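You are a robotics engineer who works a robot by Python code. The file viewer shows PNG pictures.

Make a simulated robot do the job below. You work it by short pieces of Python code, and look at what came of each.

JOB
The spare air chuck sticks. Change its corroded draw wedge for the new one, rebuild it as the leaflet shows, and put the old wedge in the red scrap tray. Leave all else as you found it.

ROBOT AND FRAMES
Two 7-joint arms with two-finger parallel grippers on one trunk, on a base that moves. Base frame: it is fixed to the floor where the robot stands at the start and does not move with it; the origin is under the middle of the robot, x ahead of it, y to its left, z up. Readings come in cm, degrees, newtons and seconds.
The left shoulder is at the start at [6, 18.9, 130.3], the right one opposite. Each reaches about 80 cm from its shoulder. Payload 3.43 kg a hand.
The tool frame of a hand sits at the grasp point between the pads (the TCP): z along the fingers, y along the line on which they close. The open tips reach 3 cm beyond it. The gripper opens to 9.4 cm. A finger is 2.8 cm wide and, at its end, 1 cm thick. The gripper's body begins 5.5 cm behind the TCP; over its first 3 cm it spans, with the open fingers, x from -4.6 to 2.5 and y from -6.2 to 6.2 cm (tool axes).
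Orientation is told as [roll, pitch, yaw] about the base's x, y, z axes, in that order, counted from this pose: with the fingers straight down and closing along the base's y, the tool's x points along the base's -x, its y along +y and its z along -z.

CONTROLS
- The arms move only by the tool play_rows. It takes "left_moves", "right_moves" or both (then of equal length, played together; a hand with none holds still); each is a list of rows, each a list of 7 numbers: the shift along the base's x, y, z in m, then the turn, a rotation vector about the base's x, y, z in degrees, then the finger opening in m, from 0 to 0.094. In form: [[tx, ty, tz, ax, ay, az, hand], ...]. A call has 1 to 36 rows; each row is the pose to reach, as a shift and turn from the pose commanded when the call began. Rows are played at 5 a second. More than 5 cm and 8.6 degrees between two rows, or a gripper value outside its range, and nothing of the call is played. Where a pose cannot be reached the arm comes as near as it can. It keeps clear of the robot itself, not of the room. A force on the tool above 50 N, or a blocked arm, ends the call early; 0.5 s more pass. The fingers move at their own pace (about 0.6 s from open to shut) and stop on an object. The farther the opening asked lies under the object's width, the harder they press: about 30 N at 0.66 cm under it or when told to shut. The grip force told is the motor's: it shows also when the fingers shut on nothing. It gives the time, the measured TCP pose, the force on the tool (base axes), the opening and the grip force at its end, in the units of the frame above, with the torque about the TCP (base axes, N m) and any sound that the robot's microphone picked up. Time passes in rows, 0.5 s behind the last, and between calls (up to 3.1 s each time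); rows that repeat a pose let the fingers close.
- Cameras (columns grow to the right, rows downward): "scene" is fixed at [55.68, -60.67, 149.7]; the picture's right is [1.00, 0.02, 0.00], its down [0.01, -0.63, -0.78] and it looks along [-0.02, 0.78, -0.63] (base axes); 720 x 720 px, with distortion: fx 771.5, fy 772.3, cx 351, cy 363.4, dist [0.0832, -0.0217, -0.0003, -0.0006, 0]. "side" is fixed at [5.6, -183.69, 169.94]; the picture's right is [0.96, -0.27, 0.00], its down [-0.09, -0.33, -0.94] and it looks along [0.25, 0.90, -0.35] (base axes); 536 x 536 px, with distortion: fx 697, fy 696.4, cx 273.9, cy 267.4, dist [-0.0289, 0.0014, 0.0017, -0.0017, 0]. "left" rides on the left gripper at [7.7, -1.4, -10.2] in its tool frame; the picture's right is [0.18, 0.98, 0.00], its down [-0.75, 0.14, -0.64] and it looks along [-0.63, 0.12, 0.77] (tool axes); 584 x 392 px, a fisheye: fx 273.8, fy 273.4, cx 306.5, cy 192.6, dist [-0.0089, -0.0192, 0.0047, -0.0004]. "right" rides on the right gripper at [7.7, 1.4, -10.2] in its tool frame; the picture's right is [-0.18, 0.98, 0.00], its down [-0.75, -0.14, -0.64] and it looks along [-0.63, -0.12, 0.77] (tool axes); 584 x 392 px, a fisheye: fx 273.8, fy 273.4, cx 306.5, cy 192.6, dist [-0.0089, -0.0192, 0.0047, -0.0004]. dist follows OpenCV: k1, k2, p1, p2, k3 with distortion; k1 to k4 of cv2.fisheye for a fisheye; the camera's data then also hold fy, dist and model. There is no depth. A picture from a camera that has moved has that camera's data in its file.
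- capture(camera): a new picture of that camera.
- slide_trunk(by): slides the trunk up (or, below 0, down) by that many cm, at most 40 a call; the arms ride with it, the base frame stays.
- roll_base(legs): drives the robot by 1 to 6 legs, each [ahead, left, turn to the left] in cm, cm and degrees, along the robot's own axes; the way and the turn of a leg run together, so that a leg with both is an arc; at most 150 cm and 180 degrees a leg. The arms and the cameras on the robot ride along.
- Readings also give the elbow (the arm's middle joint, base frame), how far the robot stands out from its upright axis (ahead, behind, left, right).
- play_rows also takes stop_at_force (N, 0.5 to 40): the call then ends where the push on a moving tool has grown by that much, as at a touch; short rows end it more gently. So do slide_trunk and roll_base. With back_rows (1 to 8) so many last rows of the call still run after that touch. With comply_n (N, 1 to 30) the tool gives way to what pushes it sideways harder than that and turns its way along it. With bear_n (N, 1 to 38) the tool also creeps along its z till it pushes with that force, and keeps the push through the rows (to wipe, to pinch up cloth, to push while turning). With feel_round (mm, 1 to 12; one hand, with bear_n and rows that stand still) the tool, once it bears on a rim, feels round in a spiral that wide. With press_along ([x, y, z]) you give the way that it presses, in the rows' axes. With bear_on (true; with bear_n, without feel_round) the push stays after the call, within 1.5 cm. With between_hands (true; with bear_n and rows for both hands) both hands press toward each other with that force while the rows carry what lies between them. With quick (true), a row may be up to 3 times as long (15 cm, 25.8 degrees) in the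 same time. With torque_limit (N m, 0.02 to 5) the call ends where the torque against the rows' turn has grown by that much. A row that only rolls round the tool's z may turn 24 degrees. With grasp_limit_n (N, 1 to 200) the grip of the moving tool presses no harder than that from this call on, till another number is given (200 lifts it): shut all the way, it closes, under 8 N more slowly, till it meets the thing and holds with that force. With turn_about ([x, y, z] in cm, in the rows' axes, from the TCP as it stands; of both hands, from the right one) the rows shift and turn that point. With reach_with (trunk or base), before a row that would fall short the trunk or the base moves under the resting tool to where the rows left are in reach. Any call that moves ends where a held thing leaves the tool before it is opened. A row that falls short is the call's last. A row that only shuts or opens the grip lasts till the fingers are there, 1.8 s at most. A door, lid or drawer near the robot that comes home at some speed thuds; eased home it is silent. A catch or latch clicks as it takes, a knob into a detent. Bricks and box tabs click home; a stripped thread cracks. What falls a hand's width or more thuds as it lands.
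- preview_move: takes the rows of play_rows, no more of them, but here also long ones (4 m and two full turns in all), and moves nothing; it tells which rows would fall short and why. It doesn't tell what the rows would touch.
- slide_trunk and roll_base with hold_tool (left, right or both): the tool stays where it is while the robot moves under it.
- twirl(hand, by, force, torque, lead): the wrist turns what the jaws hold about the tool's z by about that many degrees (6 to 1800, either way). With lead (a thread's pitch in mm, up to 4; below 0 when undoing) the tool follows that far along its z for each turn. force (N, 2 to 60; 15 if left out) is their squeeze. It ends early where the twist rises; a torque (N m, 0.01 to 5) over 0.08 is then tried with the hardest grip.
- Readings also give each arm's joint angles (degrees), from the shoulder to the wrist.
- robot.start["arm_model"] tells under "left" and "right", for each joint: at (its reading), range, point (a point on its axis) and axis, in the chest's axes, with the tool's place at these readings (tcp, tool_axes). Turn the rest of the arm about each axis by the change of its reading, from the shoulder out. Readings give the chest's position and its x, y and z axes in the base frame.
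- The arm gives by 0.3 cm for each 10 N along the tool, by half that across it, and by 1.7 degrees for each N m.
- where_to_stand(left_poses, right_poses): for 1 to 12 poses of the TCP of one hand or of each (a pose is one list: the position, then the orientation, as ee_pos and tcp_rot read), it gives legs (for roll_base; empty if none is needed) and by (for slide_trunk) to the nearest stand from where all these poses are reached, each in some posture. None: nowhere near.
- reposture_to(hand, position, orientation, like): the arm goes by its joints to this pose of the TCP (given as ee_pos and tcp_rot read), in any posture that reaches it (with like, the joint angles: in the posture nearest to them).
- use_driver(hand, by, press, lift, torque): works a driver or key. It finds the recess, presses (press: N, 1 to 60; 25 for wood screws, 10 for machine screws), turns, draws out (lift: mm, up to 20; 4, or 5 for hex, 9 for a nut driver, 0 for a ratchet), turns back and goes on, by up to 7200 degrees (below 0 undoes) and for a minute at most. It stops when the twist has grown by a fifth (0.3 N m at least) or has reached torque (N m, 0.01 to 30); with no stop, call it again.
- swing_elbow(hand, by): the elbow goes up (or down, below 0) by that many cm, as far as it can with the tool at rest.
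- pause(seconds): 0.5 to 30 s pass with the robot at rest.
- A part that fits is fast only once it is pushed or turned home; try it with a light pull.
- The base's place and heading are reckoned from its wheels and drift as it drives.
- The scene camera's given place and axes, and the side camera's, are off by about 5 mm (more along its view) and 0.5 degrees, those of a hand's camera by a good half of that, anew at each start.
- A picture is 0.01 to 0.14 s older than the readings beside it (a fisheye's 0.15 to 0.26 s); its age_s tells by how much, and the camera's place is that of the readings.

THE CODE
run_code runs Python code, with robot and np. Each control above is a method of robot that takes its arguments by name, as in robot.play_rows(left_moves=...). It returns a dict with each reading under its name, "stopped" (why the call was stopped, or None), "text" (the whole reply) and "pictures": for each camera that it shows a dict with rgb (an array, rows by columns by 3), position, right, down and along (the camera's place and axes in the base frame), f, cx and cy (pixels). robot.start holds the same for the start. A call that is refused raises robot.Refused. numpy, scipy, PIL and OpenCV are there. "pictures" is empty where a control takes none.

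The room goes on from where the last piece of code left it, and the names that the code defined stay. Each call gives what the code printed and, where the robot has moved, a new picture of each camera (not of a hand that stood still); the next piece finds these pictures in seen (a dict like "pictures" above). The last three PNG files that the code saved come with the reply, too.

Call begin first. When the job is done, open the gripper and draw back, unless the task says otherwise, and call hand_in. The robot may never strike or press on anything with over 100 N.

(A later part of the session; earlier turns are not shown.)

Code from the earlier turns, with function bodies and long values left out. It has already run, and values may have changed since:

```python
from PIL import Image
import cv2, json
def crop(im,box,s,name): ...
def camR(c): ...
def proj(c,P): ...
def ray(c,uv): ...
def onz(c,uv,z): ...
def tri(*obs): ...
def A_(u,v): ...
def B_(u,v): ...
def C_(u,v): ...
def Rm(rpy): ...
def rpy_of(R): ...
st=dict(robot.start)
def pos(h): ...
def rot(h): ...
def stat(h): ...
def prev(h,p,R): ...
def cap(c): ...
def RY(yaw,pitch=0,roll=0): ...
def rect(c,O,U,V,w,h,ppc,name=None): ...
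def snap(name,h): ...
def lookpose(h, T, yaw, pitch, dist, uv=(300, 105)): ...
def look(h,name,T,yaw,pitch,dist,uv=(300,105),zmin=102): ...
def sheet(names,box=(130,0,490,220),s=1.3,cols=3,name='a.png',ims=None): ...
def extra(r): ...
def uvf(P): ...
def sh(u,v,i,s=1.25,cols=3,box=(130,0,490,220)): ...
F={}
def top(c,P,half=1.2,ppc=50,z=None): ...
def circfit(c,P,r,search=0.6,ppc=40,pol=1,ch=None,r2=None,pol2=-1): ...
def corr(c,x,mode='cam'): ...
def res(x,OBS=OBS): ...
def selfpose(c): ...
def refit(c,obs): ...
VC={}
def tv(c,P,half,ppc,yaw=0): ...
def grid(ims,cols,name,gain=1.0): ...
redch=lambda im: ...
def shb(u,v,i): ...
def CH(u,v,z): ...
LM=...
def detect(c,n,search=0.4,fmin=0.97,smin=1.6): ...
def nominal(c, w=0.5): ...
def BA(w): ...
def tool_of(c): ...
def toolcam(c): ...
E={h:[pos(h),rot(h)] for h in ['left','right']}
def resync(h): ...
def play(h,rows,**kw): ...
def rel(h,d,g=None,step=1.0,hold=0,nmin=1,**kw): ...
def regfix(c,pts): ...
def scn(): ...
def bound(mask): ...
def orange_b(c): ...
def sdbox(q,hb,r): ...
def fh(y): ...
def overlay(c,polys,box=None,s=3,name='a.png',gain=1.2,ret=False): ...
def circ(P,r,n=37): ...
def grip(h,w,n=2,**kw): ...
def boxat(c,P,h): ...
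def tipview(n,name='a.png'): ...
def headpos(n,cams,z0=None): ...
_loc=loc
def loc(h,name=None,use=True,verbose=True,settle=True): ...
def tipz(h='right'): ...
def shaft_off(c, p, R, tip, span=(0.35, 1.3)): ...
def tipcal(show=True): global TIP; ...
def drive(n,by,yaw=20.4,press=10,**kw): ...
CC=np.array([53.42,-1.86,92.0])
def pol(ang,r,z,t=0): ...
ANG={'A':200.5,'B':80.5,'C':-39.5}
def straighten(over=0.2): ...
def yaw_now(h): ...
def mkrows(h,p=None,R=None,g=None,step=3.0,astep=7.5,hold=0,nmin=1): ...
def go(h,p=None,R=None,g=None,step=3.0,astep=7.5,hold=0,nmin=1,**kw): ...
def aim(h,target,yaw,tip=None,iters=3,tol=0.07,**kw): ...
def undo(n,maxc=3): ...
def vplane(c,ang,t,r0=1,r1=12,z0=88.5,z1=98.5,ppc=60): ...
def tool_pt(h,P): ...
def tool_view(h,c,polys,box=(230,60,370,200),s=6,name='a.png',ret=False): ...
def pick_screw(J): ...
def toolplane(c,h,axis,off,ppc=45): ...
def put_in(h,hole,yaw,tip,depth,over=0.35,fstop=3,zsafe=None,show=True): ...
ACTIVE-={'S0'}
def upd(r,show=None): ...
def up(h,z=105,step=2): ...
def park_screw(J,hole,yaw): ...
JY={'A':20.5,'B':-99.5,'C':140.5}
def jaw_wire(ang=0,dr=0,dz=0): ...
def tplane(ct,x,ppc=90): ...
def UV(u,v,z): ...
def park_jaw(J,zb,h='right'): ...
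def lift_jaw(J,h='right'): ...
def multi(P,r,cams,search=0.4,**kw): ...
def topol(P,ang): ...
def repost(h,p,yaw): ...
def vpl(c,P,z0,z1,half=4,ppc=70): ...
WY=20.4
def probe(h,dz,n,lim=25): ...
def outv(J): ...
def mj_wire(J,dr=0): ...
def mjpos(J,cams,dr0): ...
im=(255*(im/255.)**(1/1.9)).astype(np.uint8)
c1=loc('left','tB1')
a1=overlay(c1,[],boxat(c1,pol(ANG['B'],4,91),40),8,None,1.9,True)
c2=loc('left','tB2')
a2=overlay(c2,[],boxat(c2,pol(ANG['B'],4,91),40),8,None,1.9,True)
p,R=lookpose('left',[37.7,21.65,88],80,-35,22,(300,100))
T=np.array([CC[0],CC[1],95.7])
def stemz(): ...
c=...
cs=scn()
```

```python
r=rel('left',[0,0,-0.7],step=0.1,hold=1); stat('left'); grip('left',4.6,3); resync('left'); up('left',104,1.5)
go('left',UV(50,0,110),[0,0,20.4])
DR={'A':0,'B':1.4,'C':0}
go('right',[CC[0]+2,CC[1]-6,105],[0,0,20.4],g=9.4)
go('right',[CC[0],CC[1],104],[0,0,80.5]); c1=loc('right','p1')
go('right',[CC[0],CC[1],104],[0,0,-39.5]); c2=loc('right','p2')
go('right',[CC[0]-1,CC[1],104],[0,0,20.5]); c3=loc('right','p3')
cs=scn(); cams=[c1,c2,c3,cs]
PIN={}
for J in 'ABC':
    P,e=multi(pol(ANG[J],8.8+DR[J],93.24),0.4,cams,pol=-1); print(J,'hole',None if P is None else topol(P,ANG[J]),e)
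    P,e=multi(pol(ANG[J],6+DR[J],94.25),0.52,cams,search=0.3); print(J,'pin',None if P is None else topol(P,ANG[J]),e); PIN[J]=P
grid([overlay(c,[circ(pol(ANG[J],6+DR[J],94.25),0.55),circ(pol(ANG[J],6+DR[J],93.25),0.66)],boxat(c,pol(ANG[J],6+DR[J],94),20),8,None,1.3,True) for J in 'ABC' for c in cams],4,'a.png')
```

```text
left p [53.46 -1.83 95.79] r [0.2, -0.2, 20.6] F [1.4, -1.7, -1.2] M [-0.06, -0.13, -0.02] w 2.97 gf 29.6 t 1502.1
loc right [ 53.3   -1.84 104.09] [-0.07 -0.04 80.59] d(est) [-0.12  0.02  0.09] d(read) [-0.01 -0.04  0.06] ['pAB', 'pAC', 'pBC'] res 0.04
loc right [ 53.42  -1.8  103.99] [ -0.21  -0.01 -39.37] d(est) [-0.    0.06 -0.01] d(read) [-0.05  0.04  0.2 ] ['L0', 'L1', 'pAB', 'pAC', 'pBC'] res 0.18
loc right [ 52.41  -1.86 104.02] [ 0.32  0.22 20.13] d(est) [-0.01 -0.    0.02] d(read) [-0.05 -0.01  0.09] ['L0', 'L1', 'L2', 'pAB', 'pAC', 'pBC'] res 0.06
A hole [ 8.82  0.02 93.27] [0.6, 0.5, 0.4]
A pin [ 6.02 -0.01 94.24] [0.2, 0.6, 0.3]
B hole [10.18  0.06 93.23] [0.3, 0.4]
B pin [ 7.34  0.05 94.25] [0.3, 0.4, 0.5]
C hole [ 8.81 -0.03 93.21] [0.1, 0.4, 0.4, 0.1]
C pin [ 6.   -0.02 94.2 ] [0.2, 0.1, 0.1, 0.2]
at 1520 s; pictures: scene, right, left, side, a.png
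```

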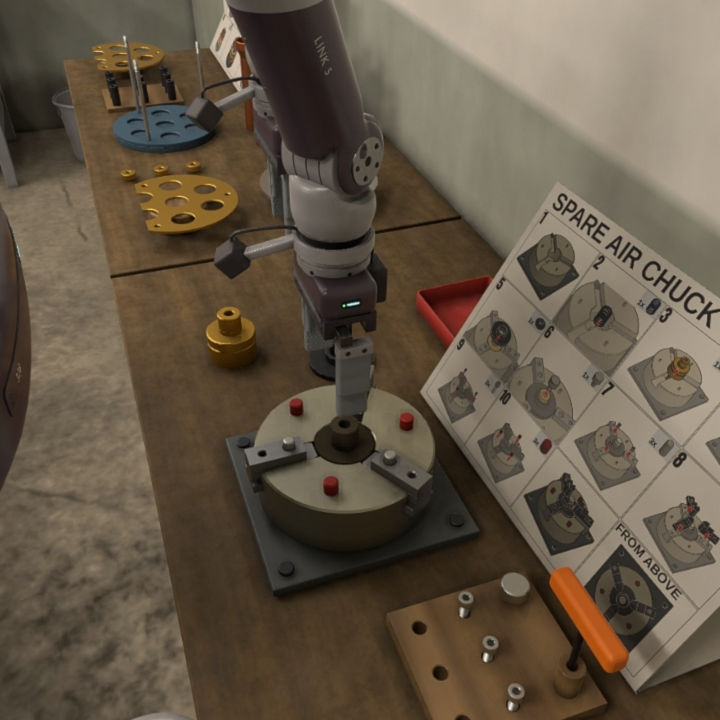

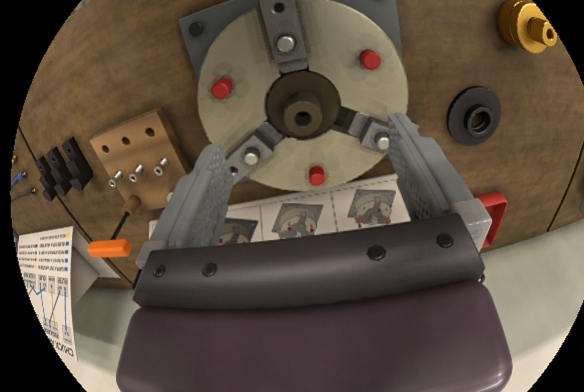

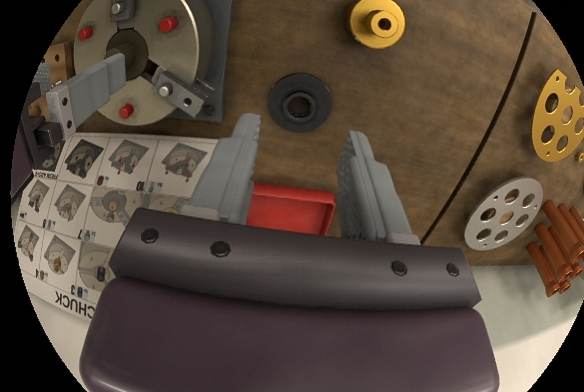

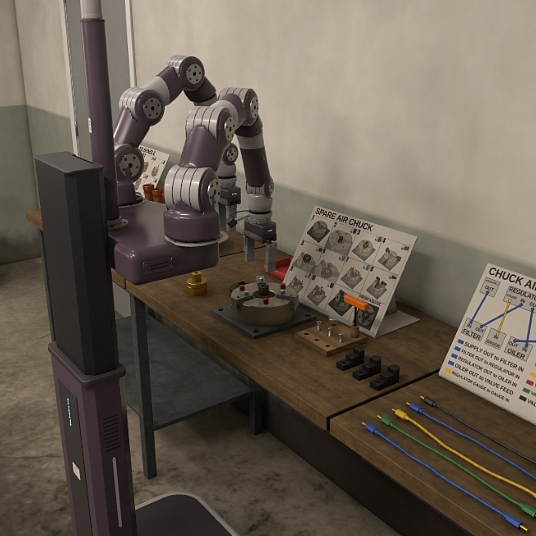

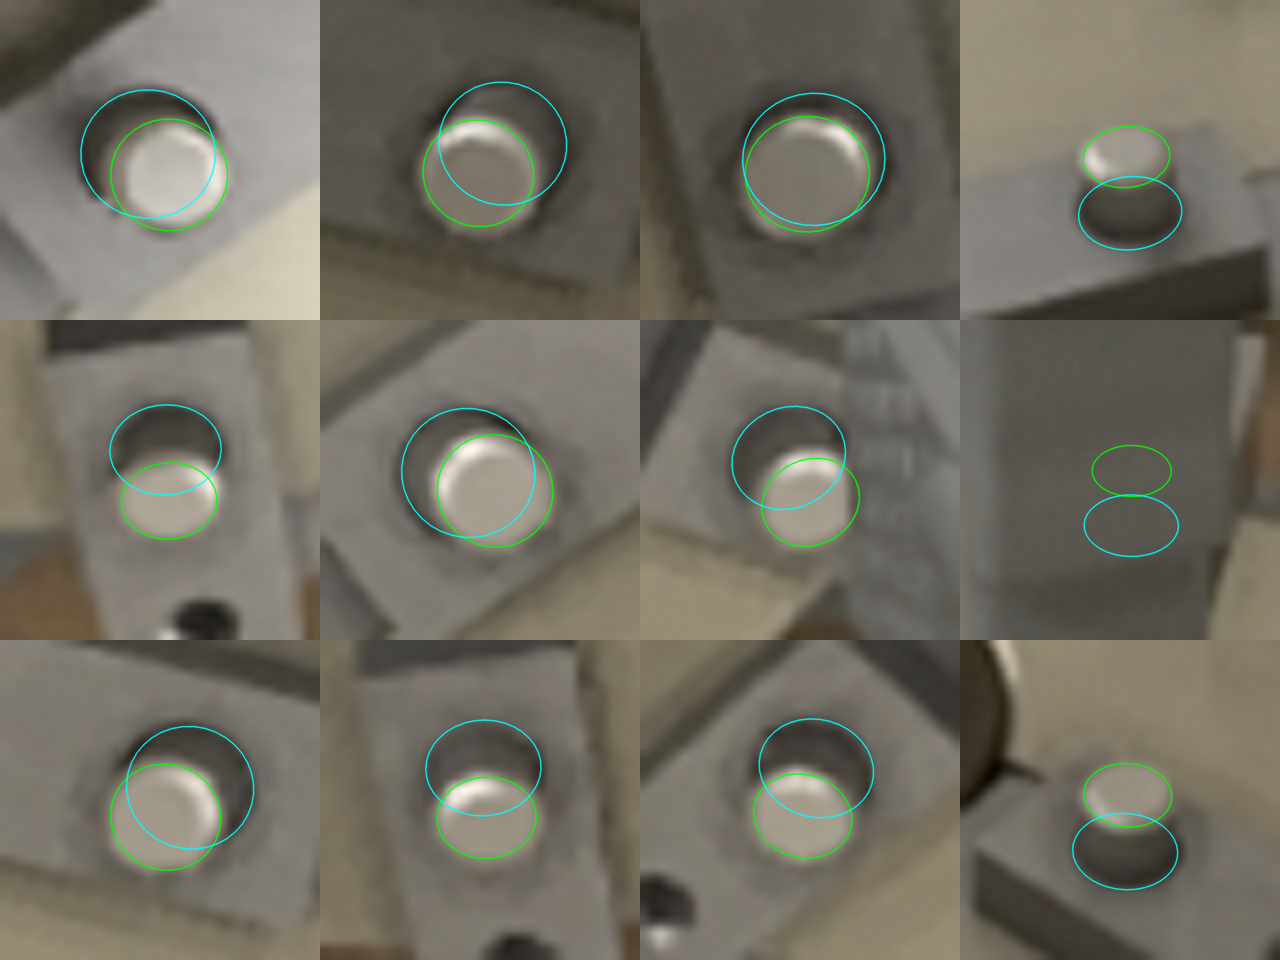

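```python
cams=[]
for p_,yaw in [(UV(52,-42,104),20.4),(UV(54,-44,104),-60),(UV(52,-42,104),110)]:
    go('right',p_,[0,0,yaw]); cams.append(loc('right'))
cams.append(scn())
for n,hn in [('S0','hS0'),('S1','hS1'),('S2','hS2')]:
    P,e=multi(F[n]+[0,0,2.33],0.63,cams,r2=0.28); print(hn,P,P-F[n],e); F[hn]=P; LM[hn]=(0.63,1,None,0.28); ACTIVE.add(hn)
P,e=multi(F['K']+[0,0,2.2],1.25,cams); print('knob',P,P-F['K'],e); F['kK']=P; LM['kK']=(1.25,1,None,None); ACTIVE.add('kK')
def pick_pin(J,h='right'):
    P=PIN[J]; yaw=JY[J]; T=np.array([P[0],P[1],96.45])
    up(h,103); go(h,[T[0],T[1],103],[0,0,yaw],g=2.8)
    aim(h,T+[0,0,1.5],yaw,step=2); r=go(h,T,step=0.5,stop_at_force=4)
    if r['stopped']: stat(h); return
    aim(h,T,yaw,iters=2); grip(h,0,3); stat(h); c=loc(h)
    hp=(P-c['p'])@c['Rt']; print('pin top in tool',hp)
    r=rel(h,[0,0,2.0],step=0.2,stop_at_force=6)
    if r['stopped']: stat(h); return
    rel(h,[0,0,3],step=1); c=loc(h)
    tool_view(h,c,[circ([hp[0],0,hp[2]],0.6),circ([hp[0],0,hp[2]+2.4],0.6)],(255,90,355,190),6,'b.png'); return hp
hp=pick_pin('C')
go('right',[55.5,-11,102.5],[0,0,110]); c=loc('right'); p,R=E['right']; cs=scn()
Image.fromarray(vpl(cs,p+R@[hp[0],0,0],95,103,3,90)).save('a.png'); print(p)
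```

```text
loc right [ 63.18 -21.4  103.83] [-0.01 -0.08 20.63] d(est) [-0.2  -0.16 -0.17] d(read) [ 0.01 -0.03  0.12] ['L0', 'L1', 'L2', 'pAC', 'pBC'] res 0.19
loc right [ 66.14 -22.39 104.14] [ -0.31  -0.07 -60.15] d(est) [0.19 0.03 0.14] d(read) [-0.14 -0.    0.02] ['L0', 'L1', 'L2'] res 0.07
loc right [ 63.36 -21.22 104.11] [  0.23   0.05 110.08] d(est) [-0.02  0.02  0.11] d(read) [ 0.09 -0.1   0.21] ['L0', 'L1', 'L2', 'pAC'] res 0.24
hS0 [ 64.85 -18.28  88.94] [-0.07  0.12  2.34] [0.3, 0.3, 0.3, 0.0]
hS1 [ 66.52 -22.65  88.92] [ 0.03 -0.03  2.31] [0.3, 0.1, 0.4, 0.1]
hS2 [ 68.05 -26.85  88.9 ] [-0.01 -0.01  2.3 ] [0.2, 0.1, 0.2, 0.1]
knob [ 69.55 -16.62  88.81] [-0.04  0.02  2.18] [0.4, 0.4, 0.5, 0.2]
  aim err [0. 0. 0.] tilt [  0.    0.  140.5] n 1 it 0
  aim err [0. 0. 0.] tilt [  0.    0.  140.5] n 1 it 0
right p [58.12 -5.66 96.31] r [0.0, 0.1, 140.5] F [-0.4, -1.1, -0.5] M [-0.02, 0.02, -0.04] w 2.37 gf 30.0 t 1537.1
loc right [58.05 -5.65 96.38] [  0.02   0.08 140.37] d(est) [ 0.01  0.04 -0.07] d(read) [-0.08  0.01  0.07] ['pAC', 'pBC'] res 0.16
pin top in tool [0.02 0.03 2.18]
loc right [ 58.06  -5.54 101.35] [ -0.01   0.07 140.42] d(est) [ 0.01  0.11 -0.03] d(read) [-0.03  0.01  0.07] ['pAC', 'pBC'] res 0.13
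loc right [ 55.5  -11.01 102.49] [  0.19  -0.25 110.18] d(est) [ 0.   -0.01 -0.01] d(read) [-0.02  0.05  0.01] ['kK', 'pAC', 'pBC'] res 0.60
[ 55.5  -11.01 102.49]
at 1543 s; pictures: scene, right, side, b.png, a.png
```

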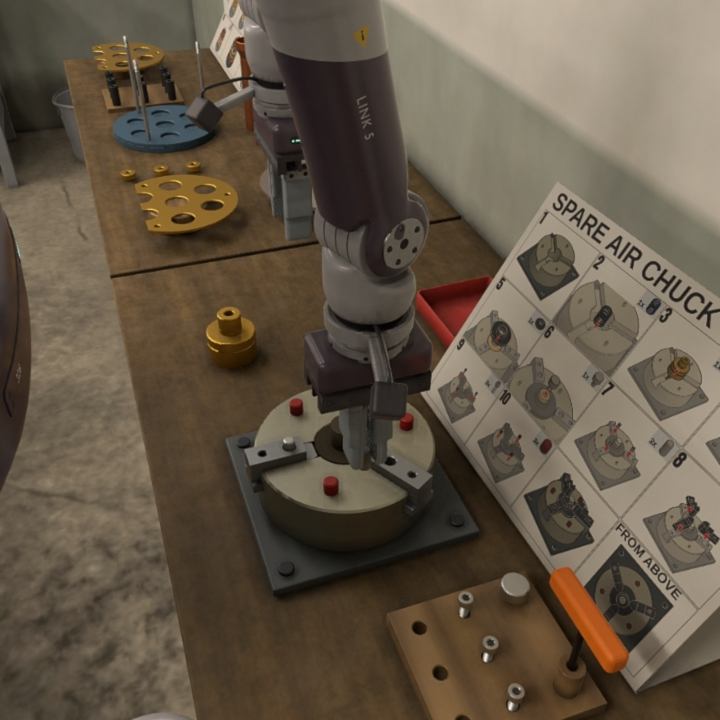

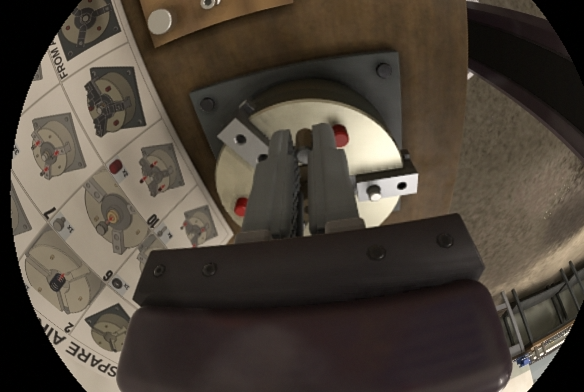

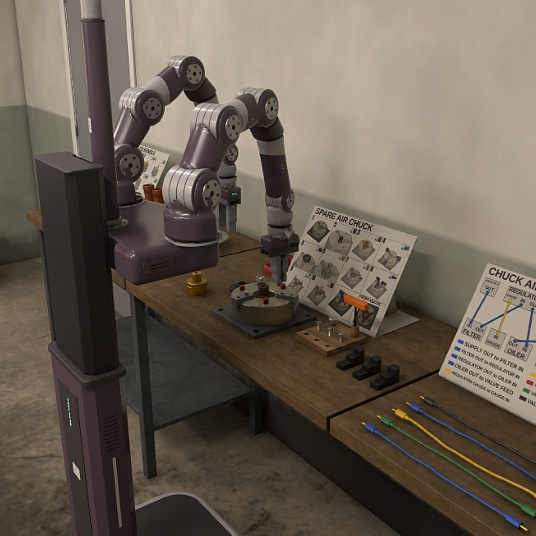

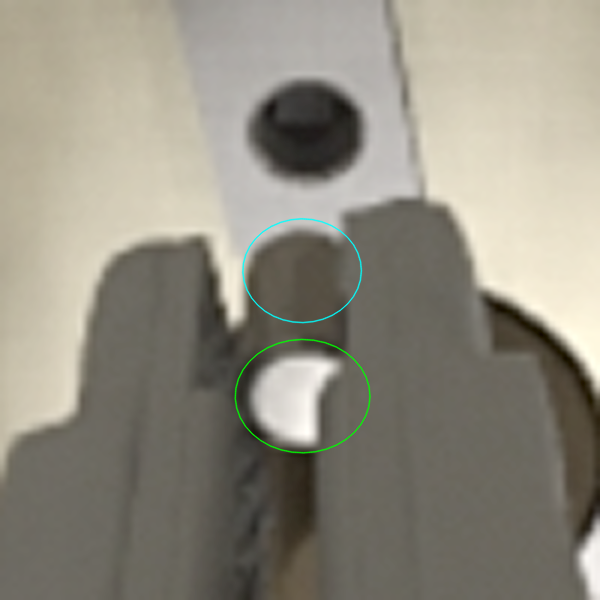

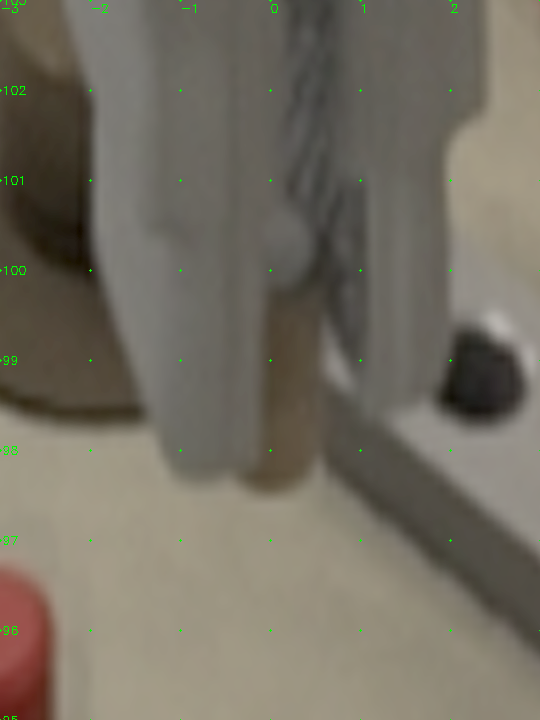

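```python
def grip(h,w,n=3,**kw):
    r=play(h,[[0,0,0,0,0,0,w/100]]*n,**kw); w0=st[h+'_grip_width']
    upd(robot.pause(seconds=0.5)); return r
PL=2.25
def park_pin(hp,hole):
    stat('right'); ACTIVE.discard(hole); up('right',103)
    d=put_in('right',F[hole],20.4,np.array([hp[0],0,hp[2]+PL]),1.2,zsafe=103)
    if d>0.55:
        grip('right',2.6); up('right',103,1.5); return True
    return False
ok=park_pin(hp,'L0')
if ok:
    hp=pick_pin('A'); ok=hp is not None and park_pin(hp,'L1')
if ok:
    hp=pick_pin('B'); ok=hp is not None and park_pin(hp,'L2')
print(ok)
```

```text
right p [ 55.52 -11.06 102.48] r [0.2, -0.3, 110.2] F [-0.1, -0.5, -0.9] M [-0.02, 0.01, 0.02] w 1.09 gf 30.4 t 1543.5
  aim err [0.03 0.03 0.14] tilt [-0.25  0.26 20.37] n 3 it 1
  STOP: stopped in row 10 (right hand): 
  depth 0.89 [0.4, 0.2, 0.1] [0.0, -0.05, -0.02]
  aim err [-0.01 -0.02 -0.02] tilt [-0.29  0.24 20.38] n 2 it 1
  aim err [0. 0. 0.] tilt [ 0.   0.  20.5] n 1 it 0
right p [47.73 -4.14 96.46] r [0.0, -0.3, 20.3] F [0.6, 0.6, 0.1] M [0.04, -0.01, -0.03] w 1.06 gf 29.8 t 1568.6
loc right [47.65 -4.11 96.5 ] [ 0.01 -0.29 20.36] d(est) [-0.13 -0.15  0.05] d(read) [-0.08  0.03  0.04] ['pAB', 'pAC'] res 0.11
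pin top in tool [-0.16  0.09  2.26]
loc right [ 47.66  -4.17 101.49] [-0.11 -0.22 20.35] d(est) [ 0.   -0.07 -0.01] d(read) [-0.06  0.01  0.08] ['L1', 'L2', 'hS0', 'pAB', 'pAC'] res 0.10
right p [ 47.72  -4.18 101.41] r [-0.1, -0.2, 20.3] F [0.1, -0.1, 0.8] M [0.01, -0.03, 0.0] w 1.06 gf 30.2 t 1573.1
  aim err [-0.01  0.    0.07] tilt [ 0.13 -0.02 20.39] n 2 it 1
  STOP: stopped in row 5 (right hand): t
  depth 0.24 [-0.8, 0.3, 0.2] [0.01, -0.01, -0.02]
False
at 1585 s; pictures: scene, right, side, b.png, a.png
```

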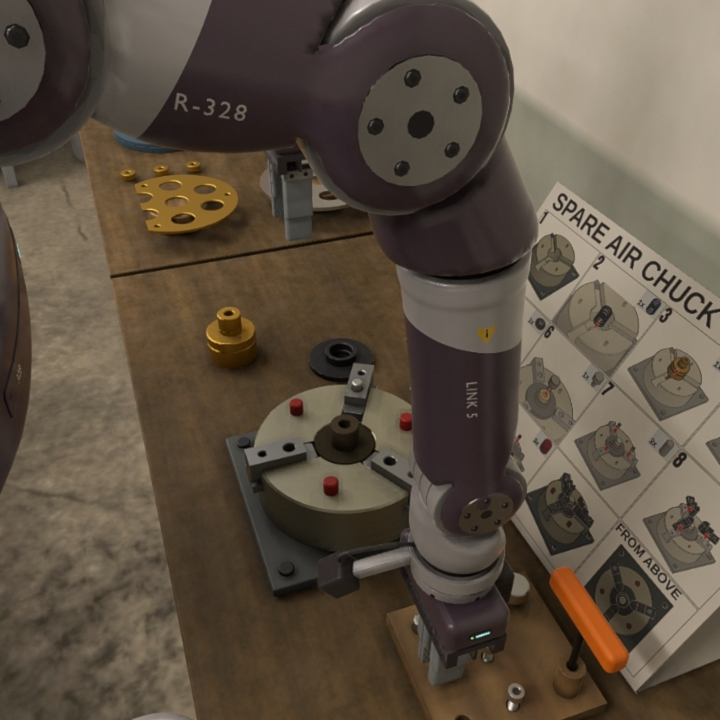

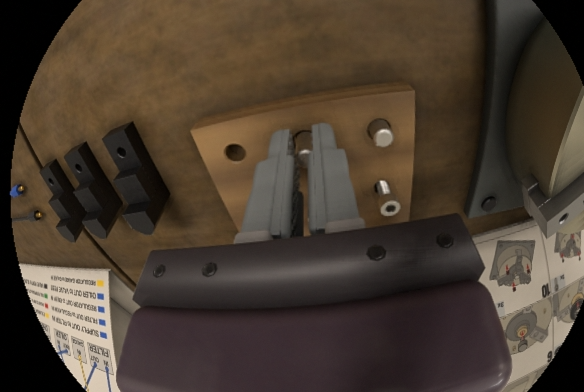

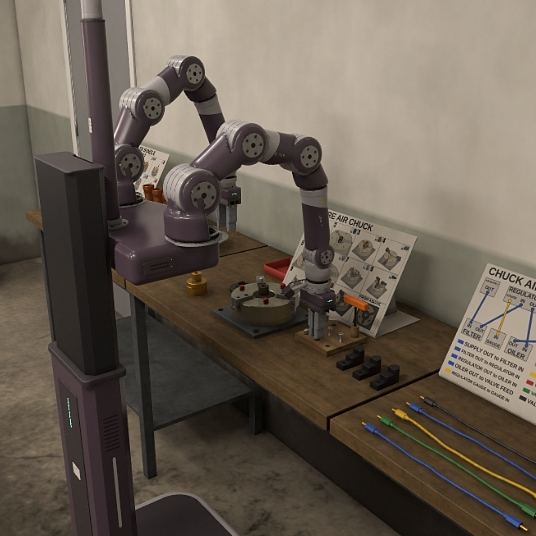

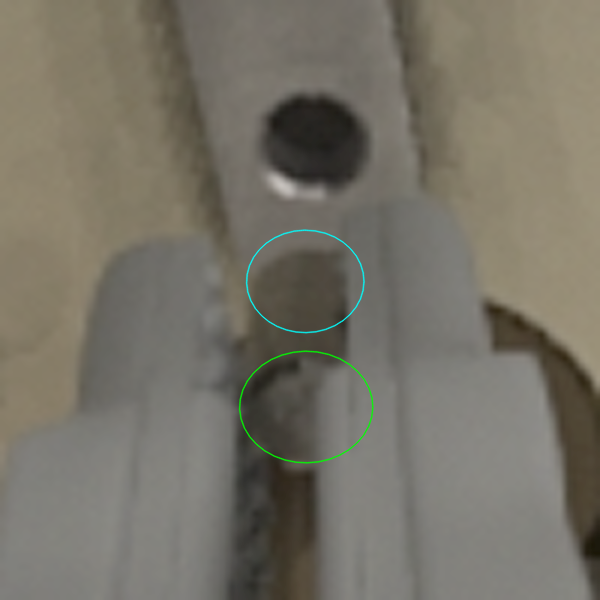

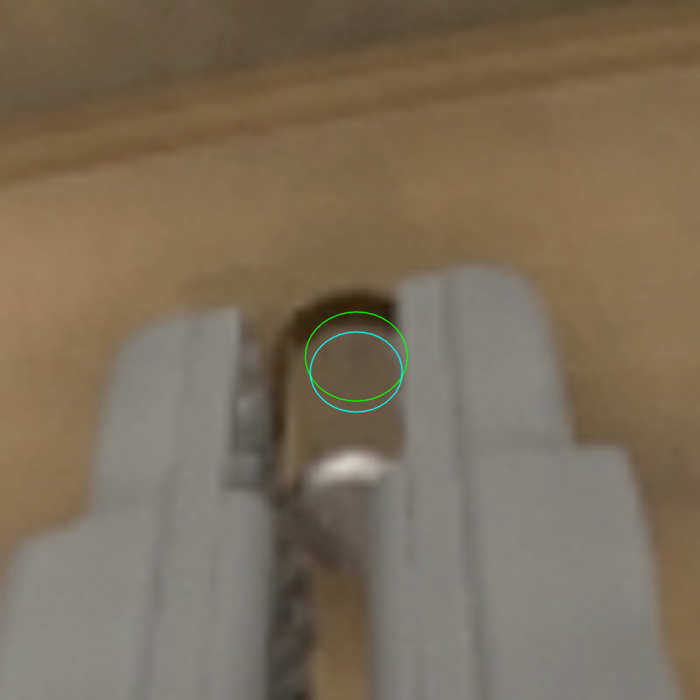

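```python
rel('right',[0,0,0.6],step=0.3)
d=put_in('right',F['L1'],20.4,np.array([-0.27,0,hp[2]+PL-0.05]),1.2,zsafe=E['right'][0][2]+1.5)
ok=d>0.55
if ok:
    grip('right',2.6); up('right',103,1.5)
    c=loc('right')
print(ok)
```

```text
aim err [0.01 0.01 0.02] tilt [ 0.16 -0.1  20.46] n 2 it 0
  STOP: stopped in row 6 (right hand): t
  depth 0.16 [1.3, -0.7, -0.5] [-0.02, -0.06, 0.0]
False
at 1591 s; pictures: scene, side, a.png
```

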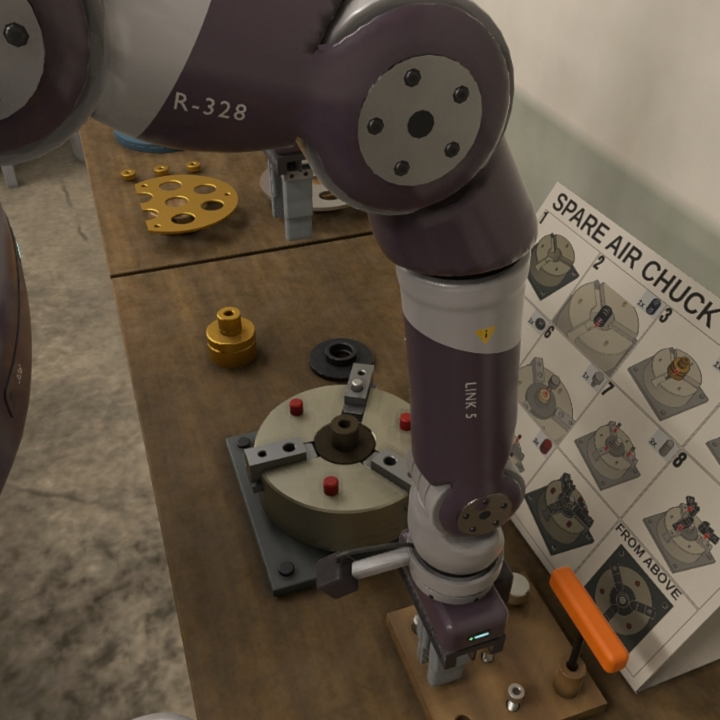

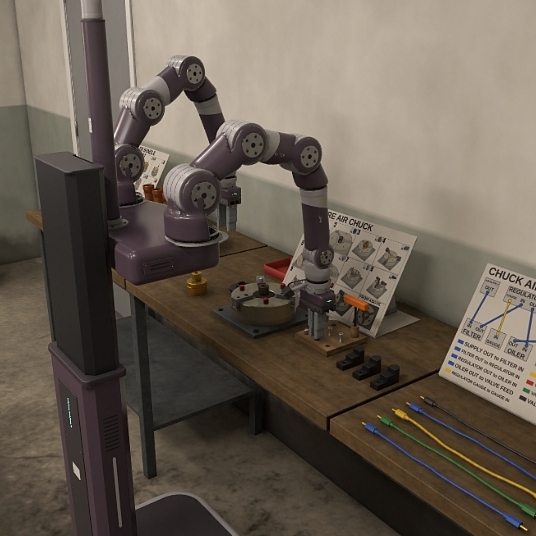

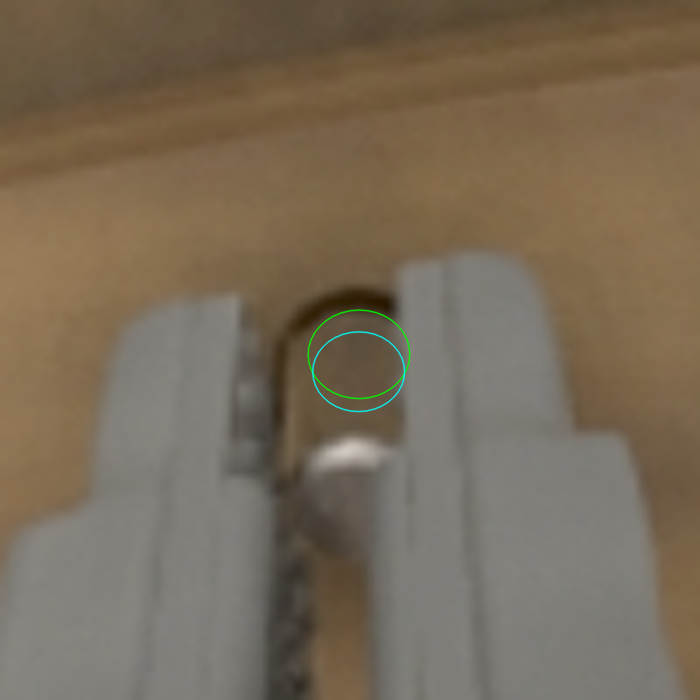

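```python
c=loc('right'); a1=overlay(c,[circ(F['L1'],0.65)],boxat(c,F['L1'],40),7,None,1.4,True)
r=play('right',[[0,0,0,0,0,0,0]]*3,bear_n=8,feel_round=2); stat('right'); c=loc('right')
a2=overlay(c,[circ(F['L1'],0.65)],boxat(c,F['L1'],40),7,None,1.4,True); grid([a1,a2],2,'a.png')
print((F['L1']-c['p'])@c['Rt'])
```

```text
loc right [ 62.06 -24.25  90.9 ] [ 0.07 -0.05 20.42] d(est) [ 0. -0.  0.] d(read) [-0.17  0.   -0.02] ['L2', 'hS0'] res 0.08
  > the right tool went since the first touch: [0.03, -0.06, -0.04]
  (resync [-0.09  0.21  0.84] 1.0 )
right p [ 62.15 -24.46  90.06] r [0.4, -0.2, 19.5] F [1.0, 3.9, 6.4] M [0.12, -0.02, 0.01] w 1.06 gf 29.8 t 1608.8
loc right [ 62.08 -24.35  90.07] [ 0.38 -0.16 19.49] d(est) [-0.07  0.11  0.01] d(read) [-0.06  0.1   0.01] ['L2', 'hS0'] res 0.03
[-0.23  0.05  3.48]
at 1609 s; pictures: scene, right, side, a.png
```

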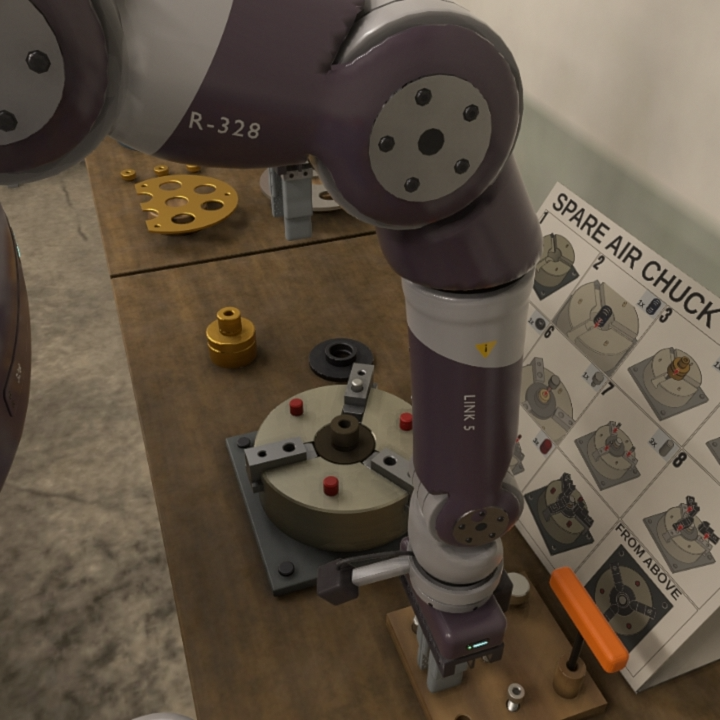

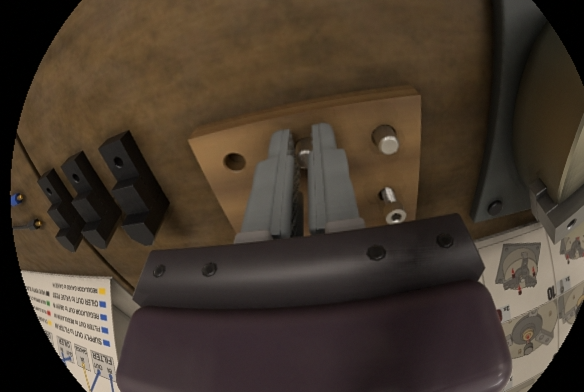

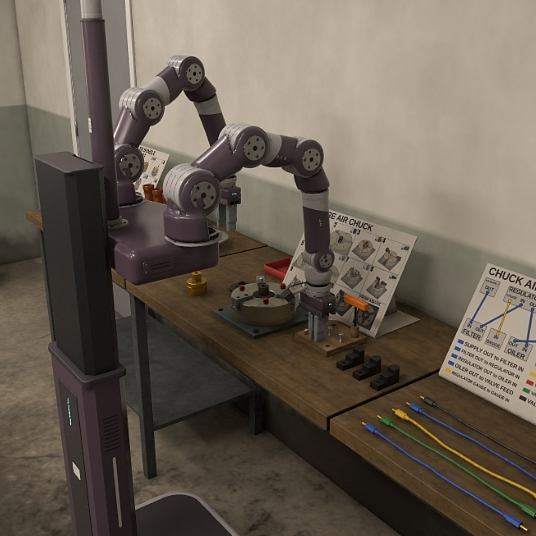

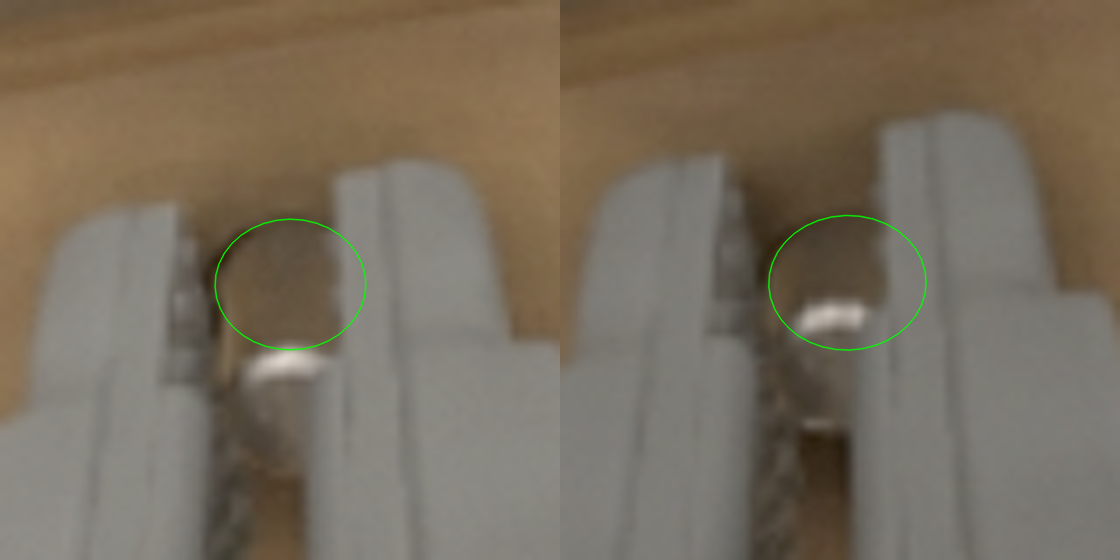

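```python
rel('right',[0,0,0.15]); grip('right',2.6); resync('right'); up('right',103,1.5)
def park_pin(hp,hole):
    ACTIVE.discard(hole); up('right',103)
    d=put_in('right',F[hole],20.4,np.array([hp[0],0,hp[2]+PL]),1.3,zsafe=103,fstop=6)
    if d>0.6:
        grip('right',2.6); up('right',103,1.5); return True
    return False
hp=pick_pin('B'); ok=hp is not None and park_pin(hp,'L2'); print(ok)
```

```text
aim err [0. 0. 0.] tilt [  0.    0.  -99.5] n 1 it 0
  STOP: stopped in row 3 (right hand): t
right p [54.33  5.48 96.36] r [0.0, 0.4, -99.2] F [-0.3, 0.2, -0.7] M [0.01, 0.03, 0.03] w 2.75 gf 0.4 t 1621.0
False
at 1621 s; pictures: scene, right, side
```

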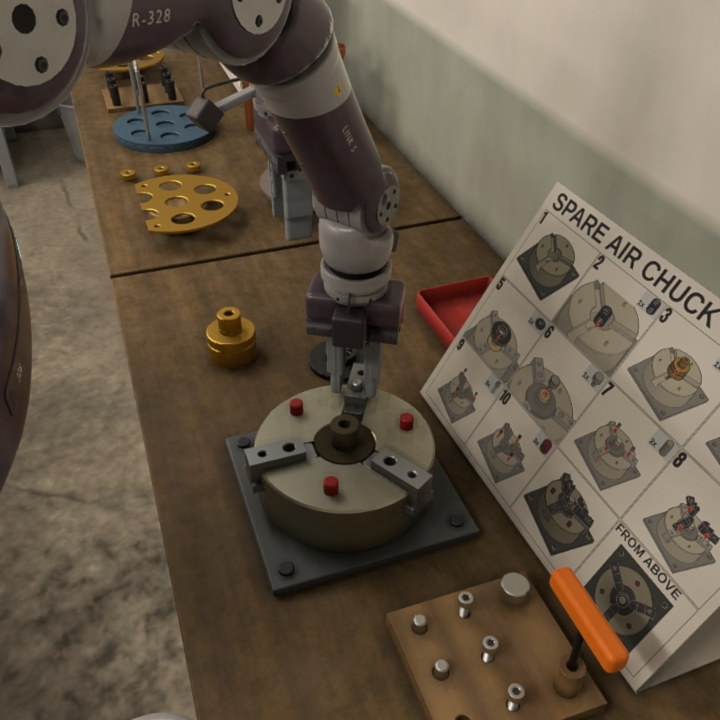

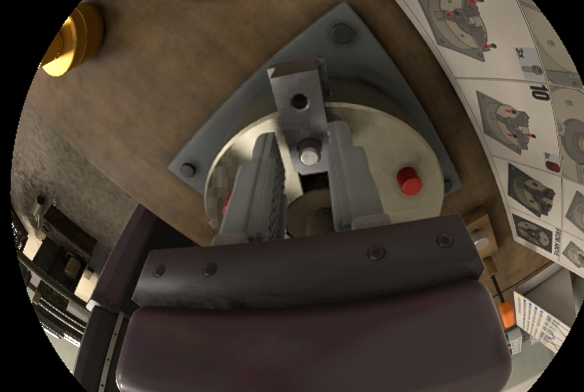

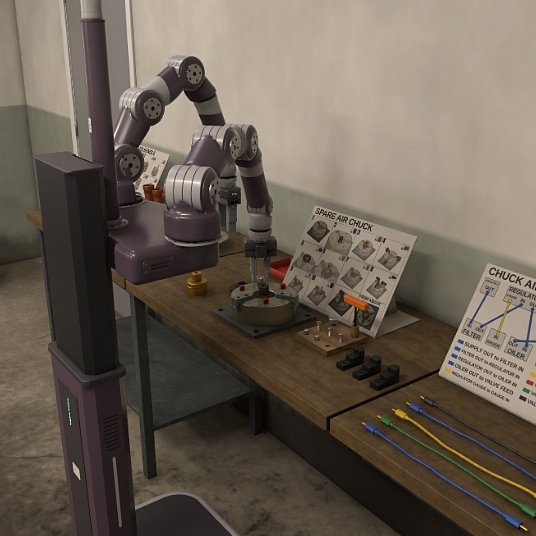

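```python
def loc(h,name=None,use=True,verbose=True,settle=True):
    if settle: upd(robot.pause(seconds=0.5))
    c=_loc(h,name,use,verbose)
    if use and c['n']<2:
        k=0.8 if c['n']==1 else 0.6
        E[h]=[E[h][0]*(1-k)+k*c['p'],c['Rt']]
    return c
def aim(h,target,yaw,tip=None,iters=3,tol=0.07,**kw):
    tip=np.zeros(3) if tip is None else np.array(tip)
    R=RY(yaw); target=np.array(target,float)
    go(h,target-R@tip,[0,0,yaw],**kw)
    for i in range(iters):
        c=loc(h,verbose=False); p,Rr=E[h]; e=target-(p+Rr@tip)
        if np.hypot(e[0],e[1])<tol or i==iters-1 or c['n']<1: break
        rel(h,[e[0],e[1],0])
    print('  aim err',e,'tilt',rpy_of(Rr),'n',c['n'],'it',i)
    return c
def pick_pin(J,h='right'):
    P=PIN[J]; yaw=JY[J]; T=np.array([P[0],P[1],96.52])
    up(h,99); go(h,[T[0],T[1],E[h][0][2]],[0,0,yaw],g=2.8)
    aim(h,T+[0,0,1.5],yaw,step=2); r=go(h,T,step=0.5,stop_at_force=4)
    if r['stopped']: stat(h); return
    aim(h,T,yaw,iters=2); grip(h,0,3); stat(h); c=loc(h)
    hp=(P-c['p'])@c['Rt']; print('pin top in tool',hp)
    r=rel(h,[0,0,2.0],step=0.2,stop_at_force=6)
    if r['stopped']: stat(h); return
    rel(h,[0,0,3],step=1); c=loc(h)
    tool_view(h,c,[circ([hp[0],0,hp[2]],0.6),circ([hp[0],0,hp[2]+PL],0.55)],(255,90,355,190),6,'b.png'); return hp
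hp=pick_pin('B'); ok=hp is not None and park_pin(hp,'L2'); print(ok)
```

```text
aim err [-0.05 -0.02 -0.05] tilt [  0.08  -0.1  -99.3 ] n 1 it 0
  aim err [-0.03  0.06  0.07] tilt [  0.11  -0.12 -99.73] n 1 it 1
right p [54.71  5.19 96.49] r [0.0, 0.2, -99.8] F [-0.5, 0.6, 0.0] M [0.01, 0.01, 0.0] w 1.04 gf 30.0 t 1628.0
loc right [54.6   5.35 96.48] [ -0.08   0.2  -99.78] d(est) [-0.02  0.02  0.03] d(read) [-0.11  0.15 -0.01] ['pAB', 'pBC'] res 0.07
pin top in tool [ 0.03 -0.01  2.24]
loc right [ 54.5    5.31 101.59] [ -0.05   0.24 -99.86] d(est) [-0.1  -0.04  0.11] d(read) [-0.05  0.03 -0.01] ['pAB', 'pBC'] res 0.12
  aim err [-0.03 -0.03  0.08] tilt [-0.08 -0.31 20.77] n 2 it 1
  STOP: stopped in row 12 (right hand): 
  depth 0.98 [0.0, -0.6, -0.7] [-0.04, 0.0, -0.02]
True
at 1651 s; pictures: scene, right, side, b.png, a.png
```

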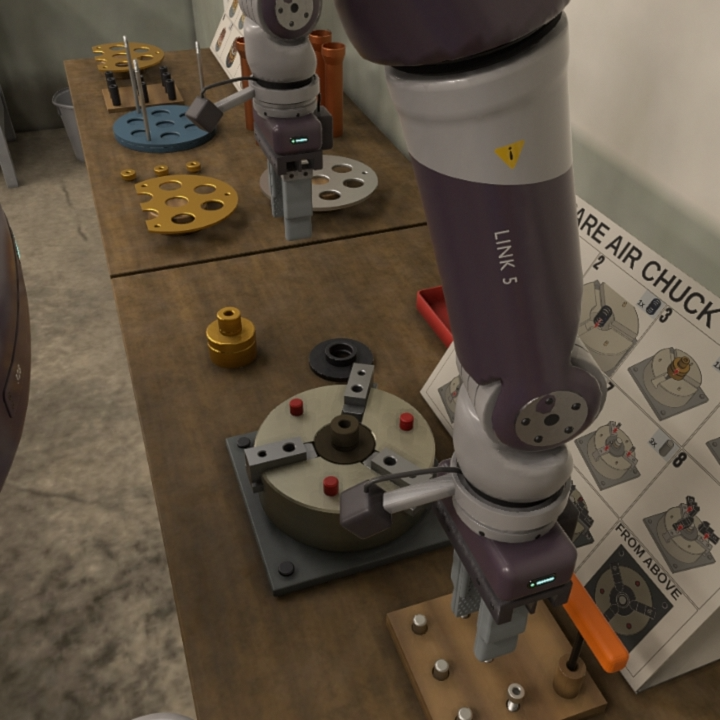

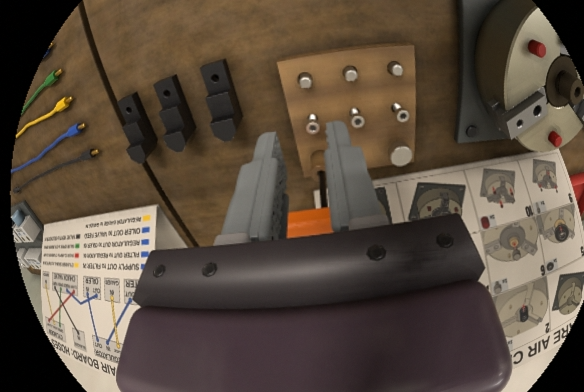

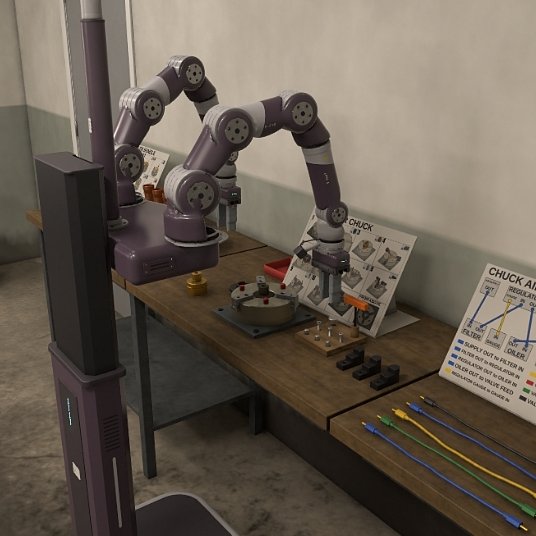

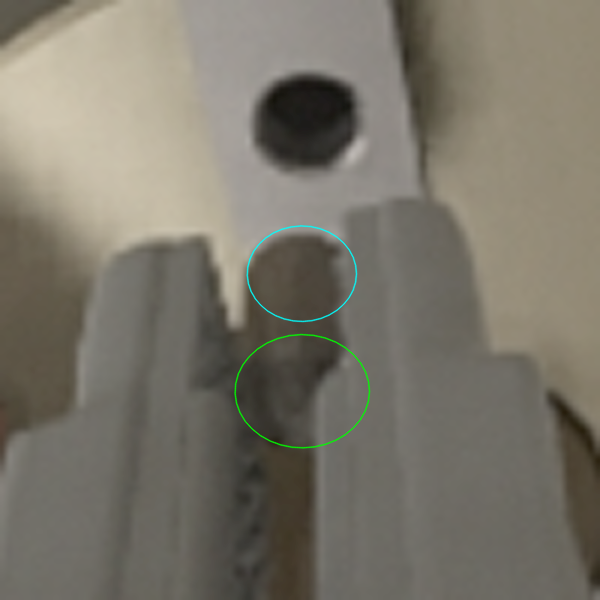

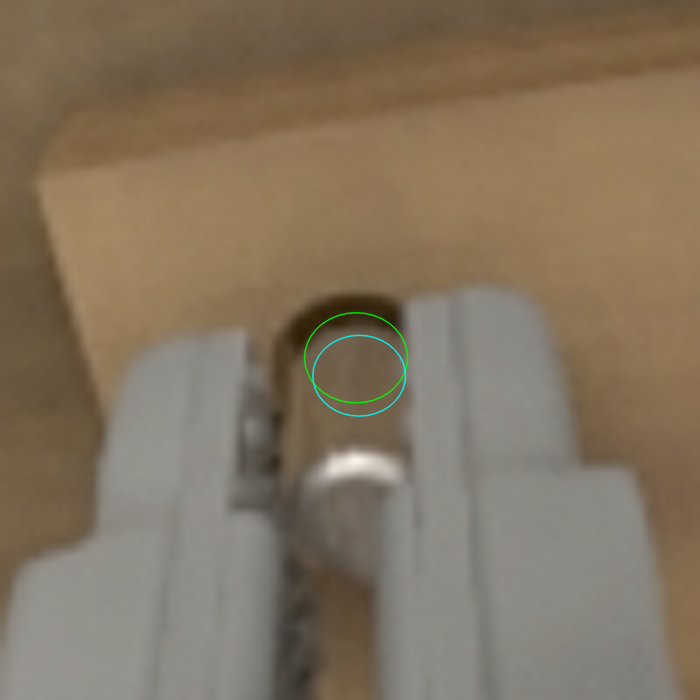

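```python
def slide_jaw(h,J,dr0,d,yaw,fs=15):
    T=pol(ANG[J],8.5+dr0,95.45)
    up(h,102); go(h,[T[0],T[1],102],[0,0,yaw],g=4.0); print(st[h+'_joint angles'])
    aim(h,T+[0,0,1.8],yaw,step=1.5); r=go(h,T,step=0.4,stop_at_force=4)
    if r['stopped']: stat(h); return
    c=aim(h,T,yaw,iters=2); grip(h,0); stat(h)
    n=int(np.ceil(abs(d)/0.5))
    for k in range(n):
        r=rel(h,outv(J)*d/n,step=0.1,hold=2,stop_at_force=fs); print(topol(pos(h),ANG[J]),st[h+'_force'],st[h+'_moment'])
        if r['stopped']: break
    c=loc(h,use=False); return r
for J in 'CA':
    r=slide_jaw('right',J,0,1.5,ANG[J]); grip('right',4.0); up('right',102,1.5)
go('right',[CC[0],CC[1],104],[0,0,80.5],g=9.4); c1=loc('right'); cs=scn()
for J in 'ABC':
    P,e=multi(pol(ANG[J],8.8+1.4,93.24),0.4,[c1,cs],pol=-1); print(J,'hole',None if P is None else topol(P,ANG[J]),e)
go('right',UV(52,-48,110),[0,0,20.4])
```

```text
[-19.9, 43.6, 28.8, 82.8, 0.2, 24.9, 80.7]
  aim err [ 0.06  0.04 -0.06] tilt [ -0.22   0.09 -39.83] n 2 it 2
  aim err [0.05 0.06 0.05] tilt [ -0.18   0.12 -39.8 ] n 2 it 1
right p [60.03 -7.36 95.41] r [0.0, -0.1, -39.4] F [2.6, 1.2, -0.8] M [-0.1, -0.09, -0.01] w 2.4 gf 30.2 t 1662.5
[ 9.02  0.02 95.26] [1.0, 4.4, 0.1] [0.03, 0.01, -0.05]
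[ 9.36 -0.02 95.36] [-0.8, 3.3, 0.4] [0.03, 0.02, -0.04]
[10.03 -0.09 95.34] [1.2, 3.2, 0.6] [0.07, -0.01, -0.08]
loc right [61.05 -8.22 95.41] [  0.06  -0.06 -39.6 ] d(est) [-0.04  0.06  0.01] d(read) [-0.05  0.09  0.07] ['pAC', 'pBC'] res 0.04
[-39.6, 32.8, 37.7, 96.5, -0.8, 13.0, -139.3]
  aim err [-0.01  0.05  0.02] tilt [   0.29   -0.09 -159.17] n 2 it 1
  aim err [ 0.09 -0.05 -0.06] tilt [   0.3    -0.07 -159.23] n 2 it 1
right p [45.46 -4.87 95.41] r [0.1, 0.0, -159.5] F [1.9, -2.0, -0.5] M [0.04, 0.01, -0.02] w 2.37 gf 29.8 t 1686.5
[ 8.92  0.06 95.45] [2.7, 1.0, 2.3] [0.11, -0.05, -0.06]
[ 9.5   0.07 95.61] [3.4, -1.1, 2.8] [0.1, -0.06, -0.04]
[10.11 -0.06 95.52] [1.5, 0.0, 3.0] [0.1, -0.05, -0.01]
loc right [44.03 -5.36 95.54] [  -0.1    -0.03 -159.56] d(est) [ 0.07 -0.04  0.03] d(read) [ 0.1  -0.02  0.02] ['pAB', 'pAC'] res 0.05
loc right [ 53.49  -1.91 103.99] [-0.02  0.26 80.08] d(est) [ 0.07 -0.05 -0.01] d(read) [-0.06 -0.11  0.  ] ['kK', 'pAB', 'pAC', 'pBC'] res 0.31
A hole [10.33 -0.09 93.2 ] [0.2, 0.1]
B hole [10.33  0.07 93.06] [0.1, 0.1]
C hole [10.26 -0.03 93.18] [0.0, 0.1]
at 1703 s; pictures: scene, right, side
```

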